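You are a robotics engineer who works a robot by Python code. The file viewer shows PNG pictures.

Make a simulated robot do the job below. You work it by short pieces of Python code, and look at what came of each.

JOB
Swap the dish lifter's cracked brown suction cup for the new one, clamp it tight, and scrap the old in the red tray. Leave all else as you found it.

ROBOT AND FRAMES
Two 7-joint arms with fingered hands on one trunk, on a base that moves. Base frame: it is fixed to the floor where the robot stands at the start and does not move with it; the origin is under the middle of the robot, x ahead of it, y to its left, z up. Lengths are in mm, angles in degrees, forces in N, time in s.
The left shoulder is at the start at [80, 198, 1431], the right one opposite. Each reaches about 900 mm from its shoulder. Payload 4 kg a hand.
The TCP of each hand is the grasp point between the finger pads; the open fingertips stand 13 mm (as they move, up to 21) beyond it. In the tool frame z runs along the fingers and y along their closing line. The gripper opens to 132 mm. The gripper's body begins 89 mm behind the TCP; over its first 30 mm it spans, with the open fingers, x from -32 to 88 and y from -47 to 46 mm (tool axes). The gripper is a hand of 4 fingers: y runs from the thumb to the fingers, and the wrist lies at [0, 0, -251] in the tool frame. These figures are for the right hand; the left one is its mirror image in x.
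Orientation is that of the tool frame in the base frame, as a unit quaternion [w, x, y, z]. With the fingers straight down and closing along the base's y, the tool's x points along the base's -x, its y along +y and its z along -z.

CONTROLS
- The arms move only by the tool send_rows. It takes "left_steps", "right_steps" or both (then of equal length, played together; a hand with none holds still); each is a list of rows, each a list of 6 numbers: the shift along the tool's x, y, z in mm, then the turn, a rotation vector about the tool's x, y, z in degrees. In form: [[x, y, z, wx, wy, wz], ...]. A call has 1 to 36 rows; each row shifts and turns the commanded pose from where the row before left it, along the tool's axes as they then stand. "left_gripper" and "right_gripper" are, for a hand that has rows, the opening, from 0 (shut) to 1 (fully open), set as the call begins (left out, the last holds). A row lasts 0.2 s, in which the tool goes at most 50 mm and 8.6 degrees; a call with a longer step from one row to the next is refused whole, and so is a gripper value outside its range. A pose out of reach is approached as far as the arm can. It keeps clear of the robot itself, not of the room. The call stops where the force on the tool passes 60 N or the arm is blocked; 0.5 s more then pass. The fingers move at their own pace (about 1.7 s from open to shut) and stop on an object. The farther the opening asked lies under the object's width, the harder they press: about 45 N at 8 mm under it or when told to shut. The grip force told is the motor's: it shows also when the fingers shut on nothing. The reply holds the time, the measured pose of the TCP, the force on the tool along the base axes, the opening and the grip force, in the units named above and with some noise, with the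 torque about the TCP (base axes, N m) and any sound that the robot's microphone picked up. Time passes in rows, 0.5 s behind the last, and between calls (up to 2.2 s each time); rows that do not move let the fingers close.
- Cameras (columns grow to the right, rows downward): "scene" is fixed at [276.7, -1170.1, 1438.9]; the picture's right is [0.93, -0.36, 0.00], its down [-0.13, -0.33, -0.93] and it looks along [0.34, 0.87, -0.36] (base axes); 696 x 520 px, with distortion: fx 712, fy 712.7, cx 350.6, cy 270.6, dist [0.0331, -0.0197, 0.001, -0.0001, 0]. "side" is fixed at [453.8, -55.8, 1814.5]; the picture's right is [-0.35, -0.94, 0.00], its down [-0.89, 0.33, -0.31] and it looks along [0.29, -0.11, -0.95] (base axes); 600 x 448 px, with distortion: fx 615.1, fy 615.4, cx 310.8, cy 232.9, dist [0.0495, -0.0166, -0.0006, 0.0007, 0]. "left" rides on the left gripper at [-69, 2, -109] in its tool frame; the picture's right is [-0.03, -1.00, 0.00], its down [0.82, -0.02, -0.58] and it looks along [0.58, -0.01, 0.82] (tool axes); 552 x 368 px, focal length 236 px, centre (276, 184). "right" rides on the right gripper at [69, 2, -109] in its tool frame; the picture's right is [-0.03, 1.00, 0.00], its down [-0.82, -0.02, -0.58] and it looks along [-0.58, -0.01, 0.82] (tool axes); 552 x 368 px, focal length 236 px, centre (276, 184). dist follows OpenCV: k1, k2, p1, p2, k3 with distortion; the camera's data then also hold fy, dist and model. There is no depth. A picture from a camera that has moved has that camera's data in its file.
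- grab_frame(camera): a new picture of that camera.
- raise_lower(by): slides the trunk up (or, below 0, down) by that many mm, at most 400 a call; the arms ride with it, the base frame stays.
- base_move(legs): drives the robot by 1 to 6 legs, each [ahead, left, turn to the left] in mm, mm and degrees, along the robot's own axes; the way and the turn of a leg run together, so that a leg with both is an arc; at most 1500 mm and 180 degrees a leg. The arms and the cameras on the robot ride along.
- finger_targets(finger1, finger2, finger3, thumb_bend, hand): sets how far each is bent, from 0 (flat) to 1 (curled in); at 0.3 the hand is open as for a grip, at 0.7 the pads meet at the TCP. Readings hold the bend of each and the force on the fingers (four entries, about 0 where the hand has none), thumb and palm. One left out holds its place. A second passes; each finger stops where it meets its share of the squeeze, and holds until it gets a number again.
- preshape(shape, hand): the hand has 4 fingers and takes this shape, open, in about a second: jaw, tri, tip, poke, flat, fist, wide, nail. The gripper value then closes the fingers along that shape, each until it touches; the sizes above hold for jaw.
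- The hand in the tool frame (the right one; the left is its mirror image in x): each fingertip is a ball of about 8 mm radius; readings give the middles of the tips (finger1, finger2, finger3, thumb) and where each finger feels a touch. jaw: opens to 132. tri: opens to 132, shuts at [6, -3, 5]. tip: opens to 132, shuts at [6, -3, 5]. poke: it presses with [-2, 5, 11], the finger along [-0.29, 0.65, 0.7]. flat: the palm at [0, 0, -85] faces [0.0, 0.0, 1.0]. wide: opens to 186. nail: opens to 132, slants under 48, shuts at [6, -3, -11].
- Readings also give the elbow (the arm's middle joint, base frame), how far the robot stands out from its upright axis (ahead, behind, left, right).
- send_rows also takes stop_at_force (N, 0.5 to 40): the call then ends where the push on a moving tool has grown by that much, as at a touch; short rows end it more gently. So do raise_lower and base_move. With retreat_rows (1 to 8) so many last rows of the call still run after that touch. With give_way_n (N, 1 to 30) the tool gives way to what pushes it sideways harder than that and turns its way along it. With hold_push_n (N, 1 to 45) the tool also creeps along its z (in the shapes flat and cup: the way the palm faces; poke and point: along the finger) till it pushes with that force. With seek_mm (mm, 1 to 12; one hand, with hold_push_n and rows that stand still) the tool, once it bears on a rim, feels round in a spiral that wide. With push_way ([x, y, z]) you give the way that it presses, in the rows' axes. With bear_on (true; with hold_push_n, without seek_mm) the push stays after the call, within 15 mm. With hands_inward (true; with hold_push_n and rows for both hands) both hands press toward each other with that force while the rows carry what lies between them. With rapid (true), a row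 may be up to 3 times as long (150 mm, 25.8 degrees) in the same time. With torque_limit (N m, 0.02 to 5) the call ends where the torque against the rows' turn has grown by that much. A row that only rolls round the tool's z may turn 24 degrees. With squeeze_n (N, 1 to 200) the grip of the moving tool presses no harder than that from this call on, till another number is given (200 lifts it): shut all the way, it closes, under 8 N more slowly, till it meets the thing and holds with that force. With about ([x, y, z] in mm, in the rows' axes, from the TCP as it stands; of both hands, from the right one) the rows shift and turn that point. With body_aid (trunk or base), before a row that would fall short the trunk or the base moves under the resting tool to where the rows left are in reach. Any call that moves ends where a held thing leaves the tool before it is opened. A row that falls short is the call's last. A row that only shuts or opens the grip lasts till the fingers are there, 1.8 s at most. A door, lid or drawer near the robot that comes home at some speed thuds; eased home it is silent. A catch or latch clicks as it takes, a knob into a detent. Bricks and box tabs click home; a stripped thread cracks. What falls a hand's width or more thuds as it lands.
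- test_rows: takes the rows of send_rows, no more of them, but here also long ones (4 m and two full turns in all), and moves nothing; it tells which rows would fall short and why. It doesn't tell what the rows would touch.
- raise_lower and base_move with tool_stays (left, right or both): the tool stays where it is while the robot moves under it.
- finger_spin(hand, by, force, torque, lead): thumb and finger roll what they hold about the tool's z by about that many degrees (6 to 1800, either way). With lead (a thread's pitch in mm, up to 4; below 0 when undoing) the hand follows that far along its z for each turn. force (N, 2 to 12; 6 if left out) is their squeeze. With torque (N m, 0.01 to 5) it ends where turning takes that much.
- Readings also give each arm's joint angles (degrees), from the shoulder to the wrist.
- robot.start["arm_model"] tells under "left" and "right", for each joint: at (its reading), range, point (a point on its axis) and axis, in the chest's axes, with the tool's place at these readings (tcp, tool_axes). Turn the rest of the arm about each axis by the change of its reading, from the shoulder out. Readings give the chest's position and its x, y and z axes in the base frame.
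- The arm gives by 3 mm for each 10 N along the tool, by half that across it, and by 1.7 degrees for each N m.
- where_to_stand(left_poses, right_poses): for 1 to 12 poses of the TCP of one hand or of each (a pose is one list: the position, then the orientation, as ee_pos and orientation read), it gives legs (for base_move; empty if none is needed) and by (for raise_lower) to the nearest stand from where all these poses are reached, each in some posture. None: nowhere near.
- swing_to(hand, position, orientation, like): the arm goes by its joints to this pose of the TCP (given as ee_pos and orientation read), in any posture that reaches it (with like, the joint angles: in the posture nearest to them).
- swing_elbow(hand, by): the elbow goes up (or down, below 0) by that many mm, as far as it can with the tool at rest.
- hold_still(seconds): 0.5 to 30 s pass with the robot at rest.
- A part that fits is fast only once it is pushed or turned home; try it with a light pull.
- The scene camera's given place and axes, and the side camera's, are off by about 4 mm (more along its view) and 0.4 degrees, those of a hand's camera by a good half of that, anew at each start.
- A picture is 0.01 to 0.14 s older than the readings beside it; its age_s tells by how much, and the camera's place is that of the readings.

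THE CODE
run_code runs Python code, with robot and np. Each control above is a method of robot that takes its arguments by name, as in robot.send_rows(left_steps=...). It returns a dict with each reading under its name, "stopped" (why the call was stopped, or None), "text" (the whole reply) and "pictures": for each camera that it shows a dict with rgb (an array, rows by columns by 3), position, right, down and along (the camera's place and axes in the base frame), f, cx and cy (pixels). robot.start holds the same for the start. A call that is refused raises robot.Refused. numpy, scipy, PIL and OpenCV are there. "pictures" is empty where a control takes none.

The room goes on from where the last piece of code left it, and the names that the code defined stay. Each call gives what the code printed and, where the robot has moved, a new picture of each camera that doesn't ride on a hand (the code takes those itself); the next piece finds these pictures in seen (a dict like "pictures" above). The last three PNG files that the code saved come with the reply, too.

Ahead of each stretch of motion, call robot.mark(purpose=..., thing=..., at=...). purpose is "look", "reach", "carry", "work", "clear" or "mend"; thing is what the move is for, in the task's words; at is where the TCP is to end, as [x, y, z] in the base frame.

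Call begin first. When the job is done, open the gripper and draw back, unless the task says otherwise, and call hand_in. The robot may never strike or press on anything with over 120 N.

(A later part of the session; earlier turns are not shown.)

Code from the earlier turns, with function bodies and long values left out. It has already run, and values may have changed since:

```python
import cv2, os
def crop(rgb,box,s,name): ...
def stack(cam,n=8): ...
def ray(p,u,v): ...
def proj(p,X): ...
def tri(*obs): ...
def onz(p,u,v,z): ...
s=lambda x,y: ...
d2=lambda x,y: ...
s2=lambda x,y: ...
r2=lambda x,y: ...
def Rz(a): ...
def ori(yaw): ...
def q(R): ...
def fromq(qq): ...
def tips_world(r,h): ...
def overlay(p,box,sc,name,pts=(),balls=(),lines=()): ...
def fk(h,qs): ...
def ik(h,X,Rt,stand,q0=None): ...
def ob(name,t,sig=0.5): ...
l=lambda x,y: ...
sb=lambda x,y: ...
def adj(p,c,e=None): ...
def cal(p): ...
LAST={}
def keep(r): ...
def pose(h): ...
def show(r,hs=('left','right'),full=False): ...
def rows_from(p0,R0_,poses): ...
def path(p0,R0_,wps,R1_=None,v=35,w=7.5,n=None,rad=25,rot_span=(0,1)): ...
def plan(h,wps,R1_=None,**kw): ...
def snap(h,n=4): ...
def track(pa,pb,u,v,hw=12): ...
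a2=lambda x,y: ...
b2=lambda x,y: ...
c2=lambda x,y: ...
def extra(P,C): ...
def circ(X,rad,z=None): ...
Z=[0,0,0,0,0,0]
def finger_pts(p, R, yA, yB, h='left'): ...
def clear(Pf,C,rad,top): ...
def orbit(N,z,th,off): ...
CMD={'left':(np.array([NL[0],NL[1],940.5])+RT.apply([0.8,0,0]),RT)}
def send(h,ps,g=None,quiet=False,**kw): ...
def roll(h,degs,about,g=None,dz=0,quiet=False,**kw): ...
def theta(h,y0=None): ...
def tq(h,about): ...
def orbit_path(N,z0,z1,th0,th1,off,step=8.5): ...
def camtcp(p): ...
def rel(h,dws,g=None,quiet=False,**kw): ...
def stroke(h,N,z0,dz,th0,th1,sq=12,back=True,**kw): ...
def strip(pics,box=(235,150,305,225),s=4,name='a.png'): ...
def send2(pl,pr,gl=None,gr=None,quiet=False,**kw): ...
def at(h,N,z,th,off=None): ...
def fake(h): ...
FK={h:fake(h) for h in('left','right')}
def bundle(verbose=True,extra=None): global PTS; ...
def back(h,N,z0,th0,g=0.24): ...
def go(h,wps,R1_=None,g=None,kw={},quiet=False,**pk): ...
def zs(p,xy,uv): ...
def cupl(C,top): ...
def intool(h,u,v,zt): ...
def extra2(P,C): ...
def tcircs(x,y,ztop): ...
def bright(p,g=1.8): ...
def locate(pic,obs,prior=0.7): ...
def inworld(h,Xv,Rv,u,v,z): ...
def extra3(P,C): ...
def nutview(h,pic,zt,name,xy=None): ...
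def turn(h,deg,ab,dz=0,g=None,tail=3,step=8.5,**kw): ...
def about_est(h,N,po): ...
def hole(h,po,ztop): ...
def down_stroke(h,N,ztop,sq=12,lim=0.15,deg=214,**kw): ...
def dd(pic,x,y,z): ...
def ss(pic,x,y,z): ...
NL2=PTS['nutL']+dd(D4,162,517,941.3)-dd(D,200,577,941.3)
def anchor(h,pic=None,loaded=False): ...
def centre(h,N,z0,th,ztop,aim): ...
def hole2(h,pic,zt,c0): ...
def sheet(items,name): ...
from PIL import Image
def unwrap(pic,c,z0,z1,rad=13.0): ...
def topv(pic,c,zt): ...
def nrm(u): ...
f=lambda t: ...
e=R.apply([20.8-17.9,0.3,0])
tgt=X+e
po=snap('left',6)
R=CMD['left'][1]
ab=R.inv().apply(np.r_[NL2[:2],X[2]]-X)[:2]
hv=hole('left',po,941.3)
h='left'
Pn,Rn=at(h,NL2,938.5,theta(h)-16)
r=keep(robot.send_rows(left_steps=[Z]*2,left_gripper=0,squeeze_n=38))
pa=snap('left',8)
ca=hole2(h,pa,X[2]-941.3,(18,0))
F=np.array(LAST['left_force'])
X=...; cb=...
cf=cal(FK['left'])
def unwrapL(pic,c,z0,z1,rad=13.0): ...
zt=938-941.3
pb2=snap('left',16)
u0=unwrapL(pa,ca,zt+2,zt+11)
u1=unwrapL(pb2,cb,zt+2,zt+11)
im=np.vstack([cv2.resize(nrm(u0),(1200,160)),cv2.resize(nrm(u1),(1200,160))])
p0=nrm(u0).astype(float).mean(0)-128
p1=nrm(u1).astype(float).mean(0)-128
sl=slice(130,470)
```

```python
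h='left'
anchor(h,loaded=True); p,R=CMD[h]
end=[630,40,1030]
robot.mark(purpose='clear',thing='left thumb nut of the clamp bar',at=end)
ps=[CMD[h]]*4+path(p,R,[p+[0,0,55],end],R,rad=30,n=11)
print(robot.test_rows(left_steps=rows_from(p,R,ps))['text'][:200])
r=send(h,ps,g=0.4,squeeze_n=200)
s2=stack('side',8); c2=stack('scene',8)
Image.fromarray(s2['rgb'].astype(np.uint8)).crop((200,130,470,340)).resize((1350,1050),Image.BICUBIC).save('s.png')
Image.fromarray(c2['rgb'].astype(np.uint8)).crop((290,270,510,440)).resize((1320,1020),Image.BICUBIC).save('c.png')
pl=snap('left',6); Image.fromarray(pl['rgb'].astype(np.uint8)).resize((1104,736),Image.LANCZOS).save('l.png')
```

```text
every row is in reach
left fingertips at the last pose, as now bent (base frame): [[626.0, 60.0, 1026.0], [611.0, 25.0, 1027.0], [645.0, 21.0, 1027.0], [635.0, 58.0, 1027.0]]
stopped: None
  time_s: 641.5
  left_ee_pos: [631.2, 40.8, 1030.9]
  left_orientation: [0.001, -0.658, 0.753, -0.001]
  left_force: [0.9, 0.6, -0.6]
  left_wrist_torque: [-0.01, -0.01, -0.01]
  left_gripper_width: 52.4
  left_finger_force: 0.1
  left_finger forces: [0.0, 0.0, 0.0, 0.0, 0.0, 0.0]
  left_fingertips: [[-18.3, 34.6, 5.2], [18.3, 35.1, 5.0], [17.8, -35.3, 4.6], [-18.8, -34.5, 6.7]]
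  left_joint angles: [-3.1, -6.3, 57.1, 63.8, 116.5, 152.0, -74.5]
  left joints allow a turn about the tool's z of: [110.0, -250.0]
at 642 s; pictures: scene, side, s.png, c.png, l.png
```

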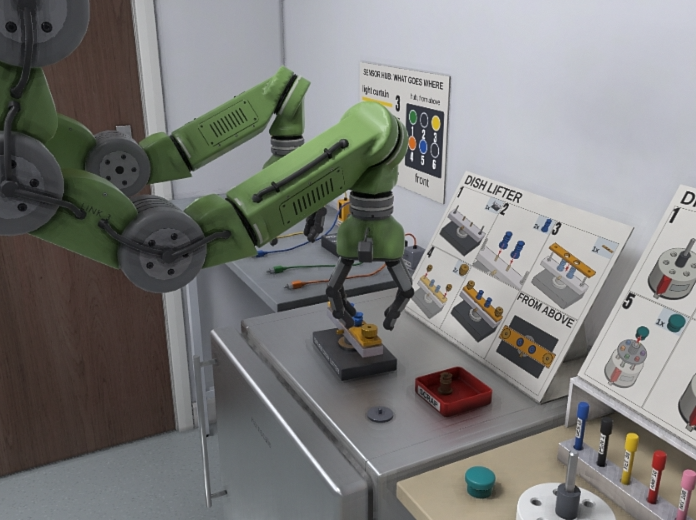

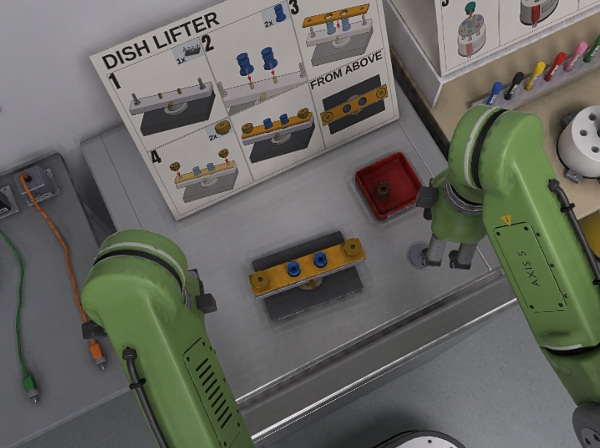

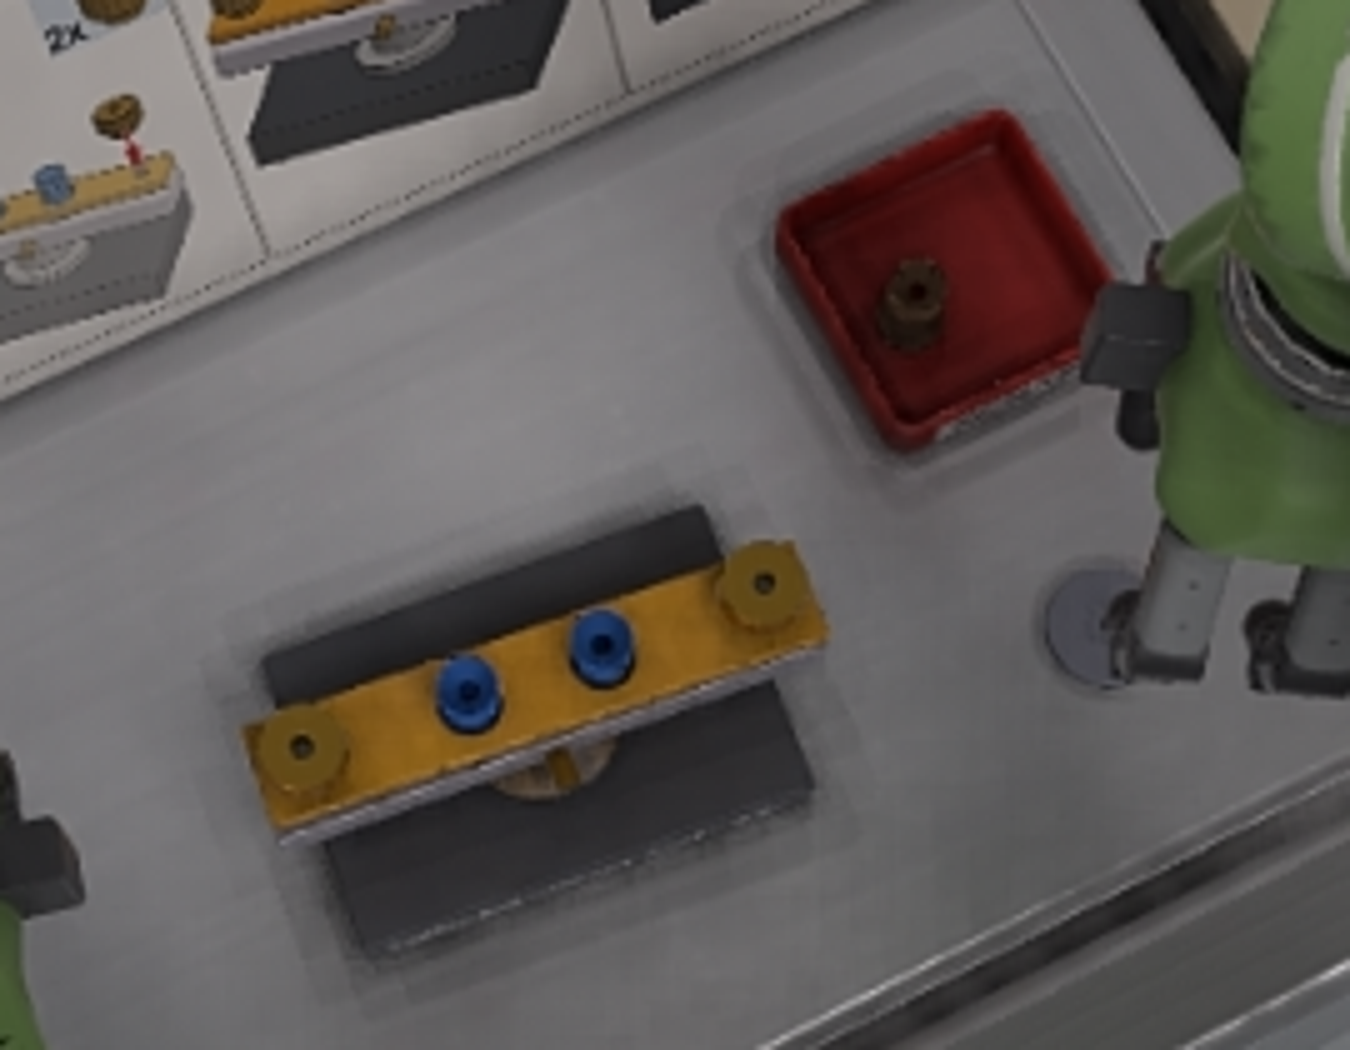

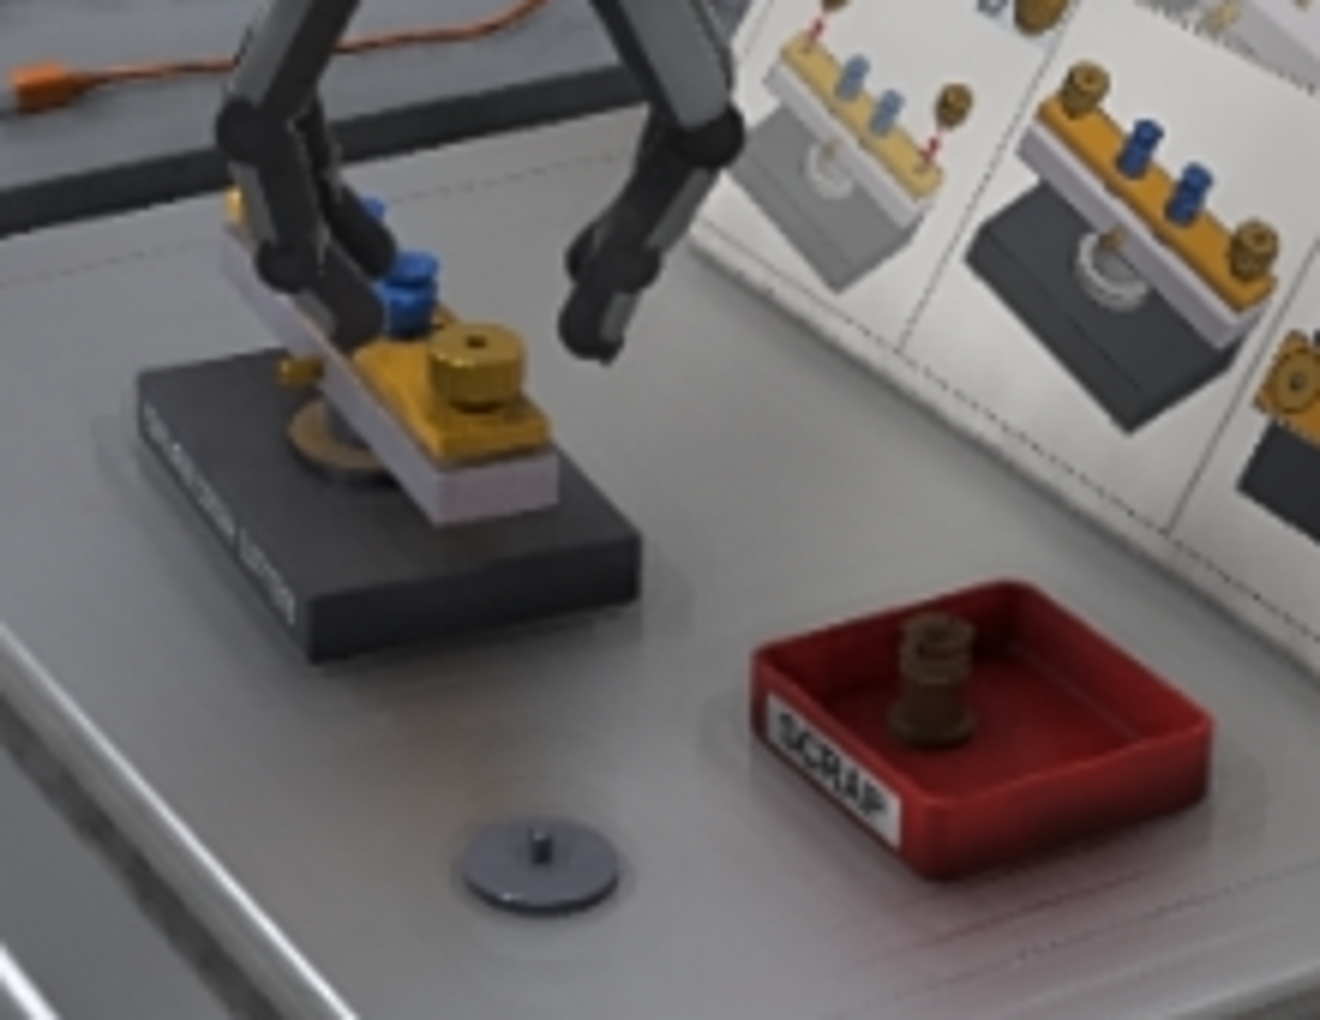

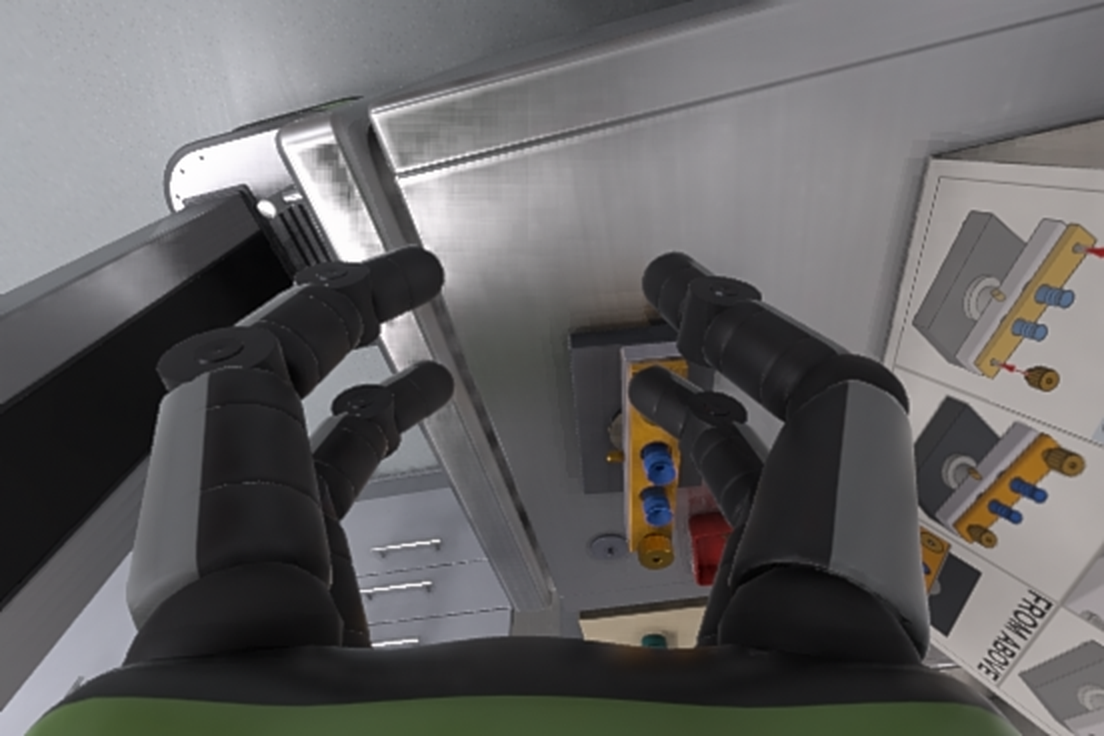

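```python
S=robot.start['pictures']
def side_by(a,b,box,k,name):
    A=Image.fromarray(np.asarray(a).astype(np.uint8)).crop(box); B=Image.fromarray(np.asarray(b).astype(np.uint8)).crop(box)
    w,hh=A.size; im=Image.new('RGB',(2*w*k,hh*k)); im.paste(A.resize((w*k,hh*k),Image.BICUBIC),(0,0)); im.paste(B.resize((w*k,hh*k),Image.BICUBIC),(w*k,0)); im.save(name)
side_by(S['scene']['rgb'],c2['rgb'],(300,285,500,435),4,'c.png')
side_by(S['side']['rgb'],s2['rgb'],(0,0,600,448),1,'s.png')
side_by(S['scene']['rgb'],c2['rgb'],(0,0,696,520),1,'l.png')
```

```text
at 642 s; pictures: c.png, s.png, l.png
```

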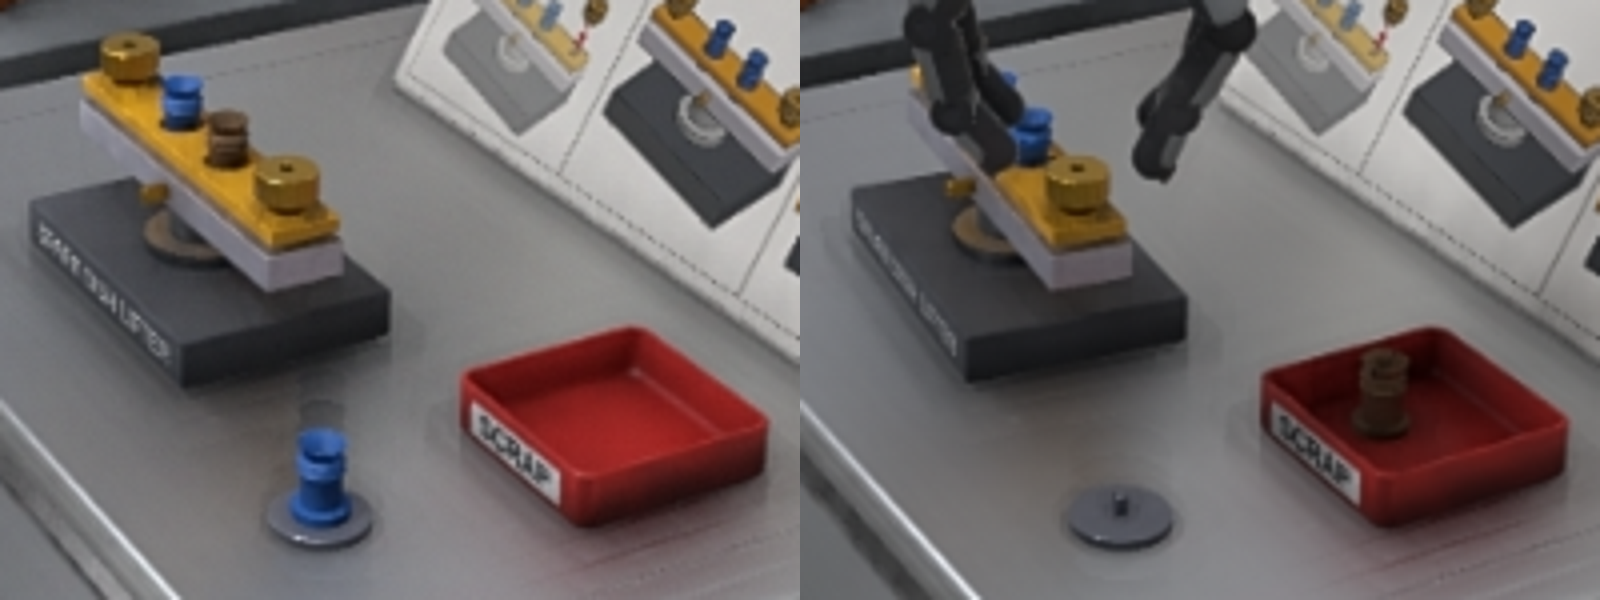

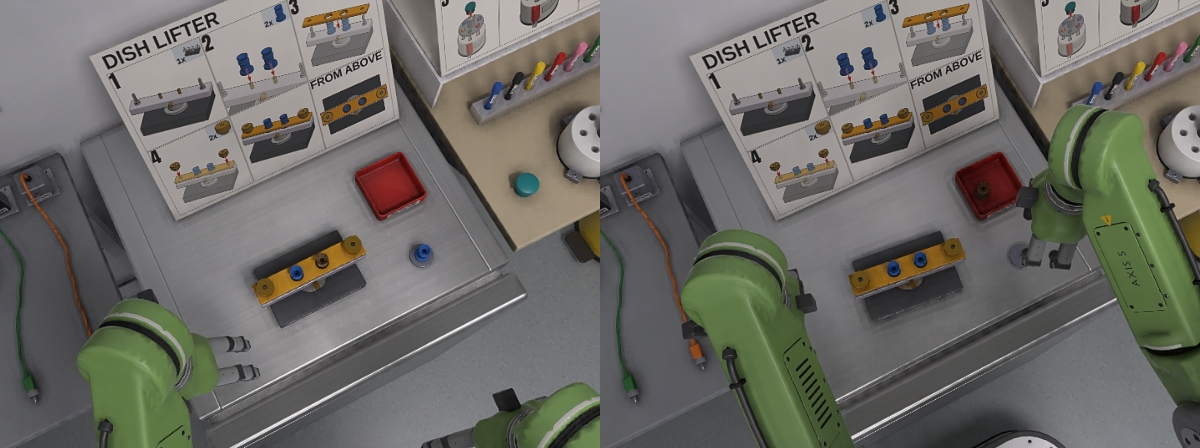

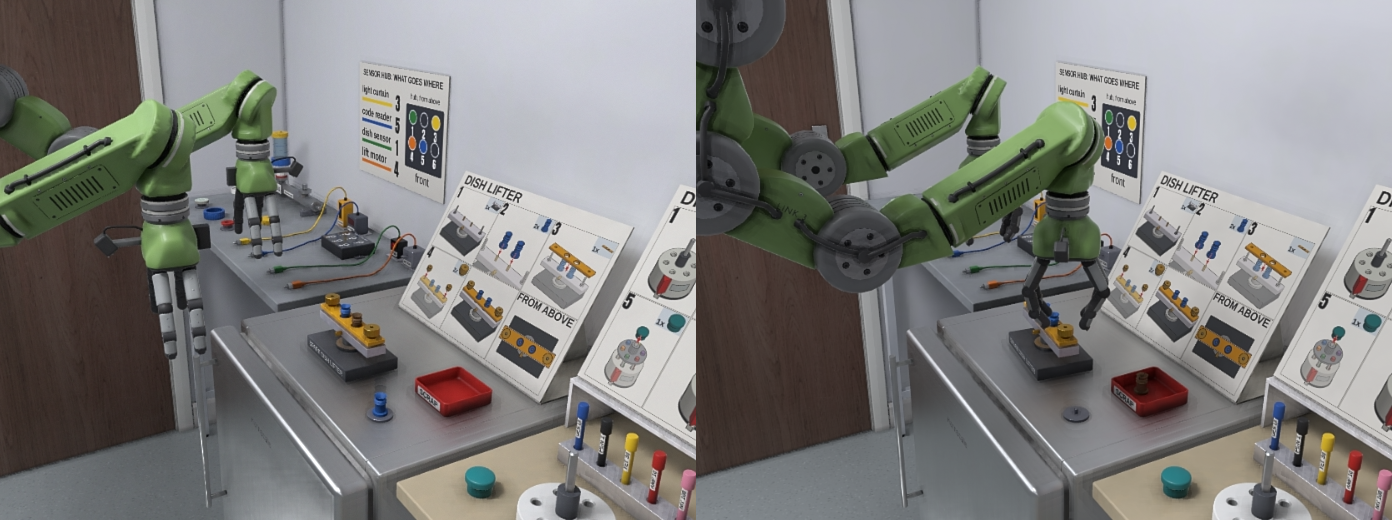

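Request:
hand_in()

```text
Handed in.
```

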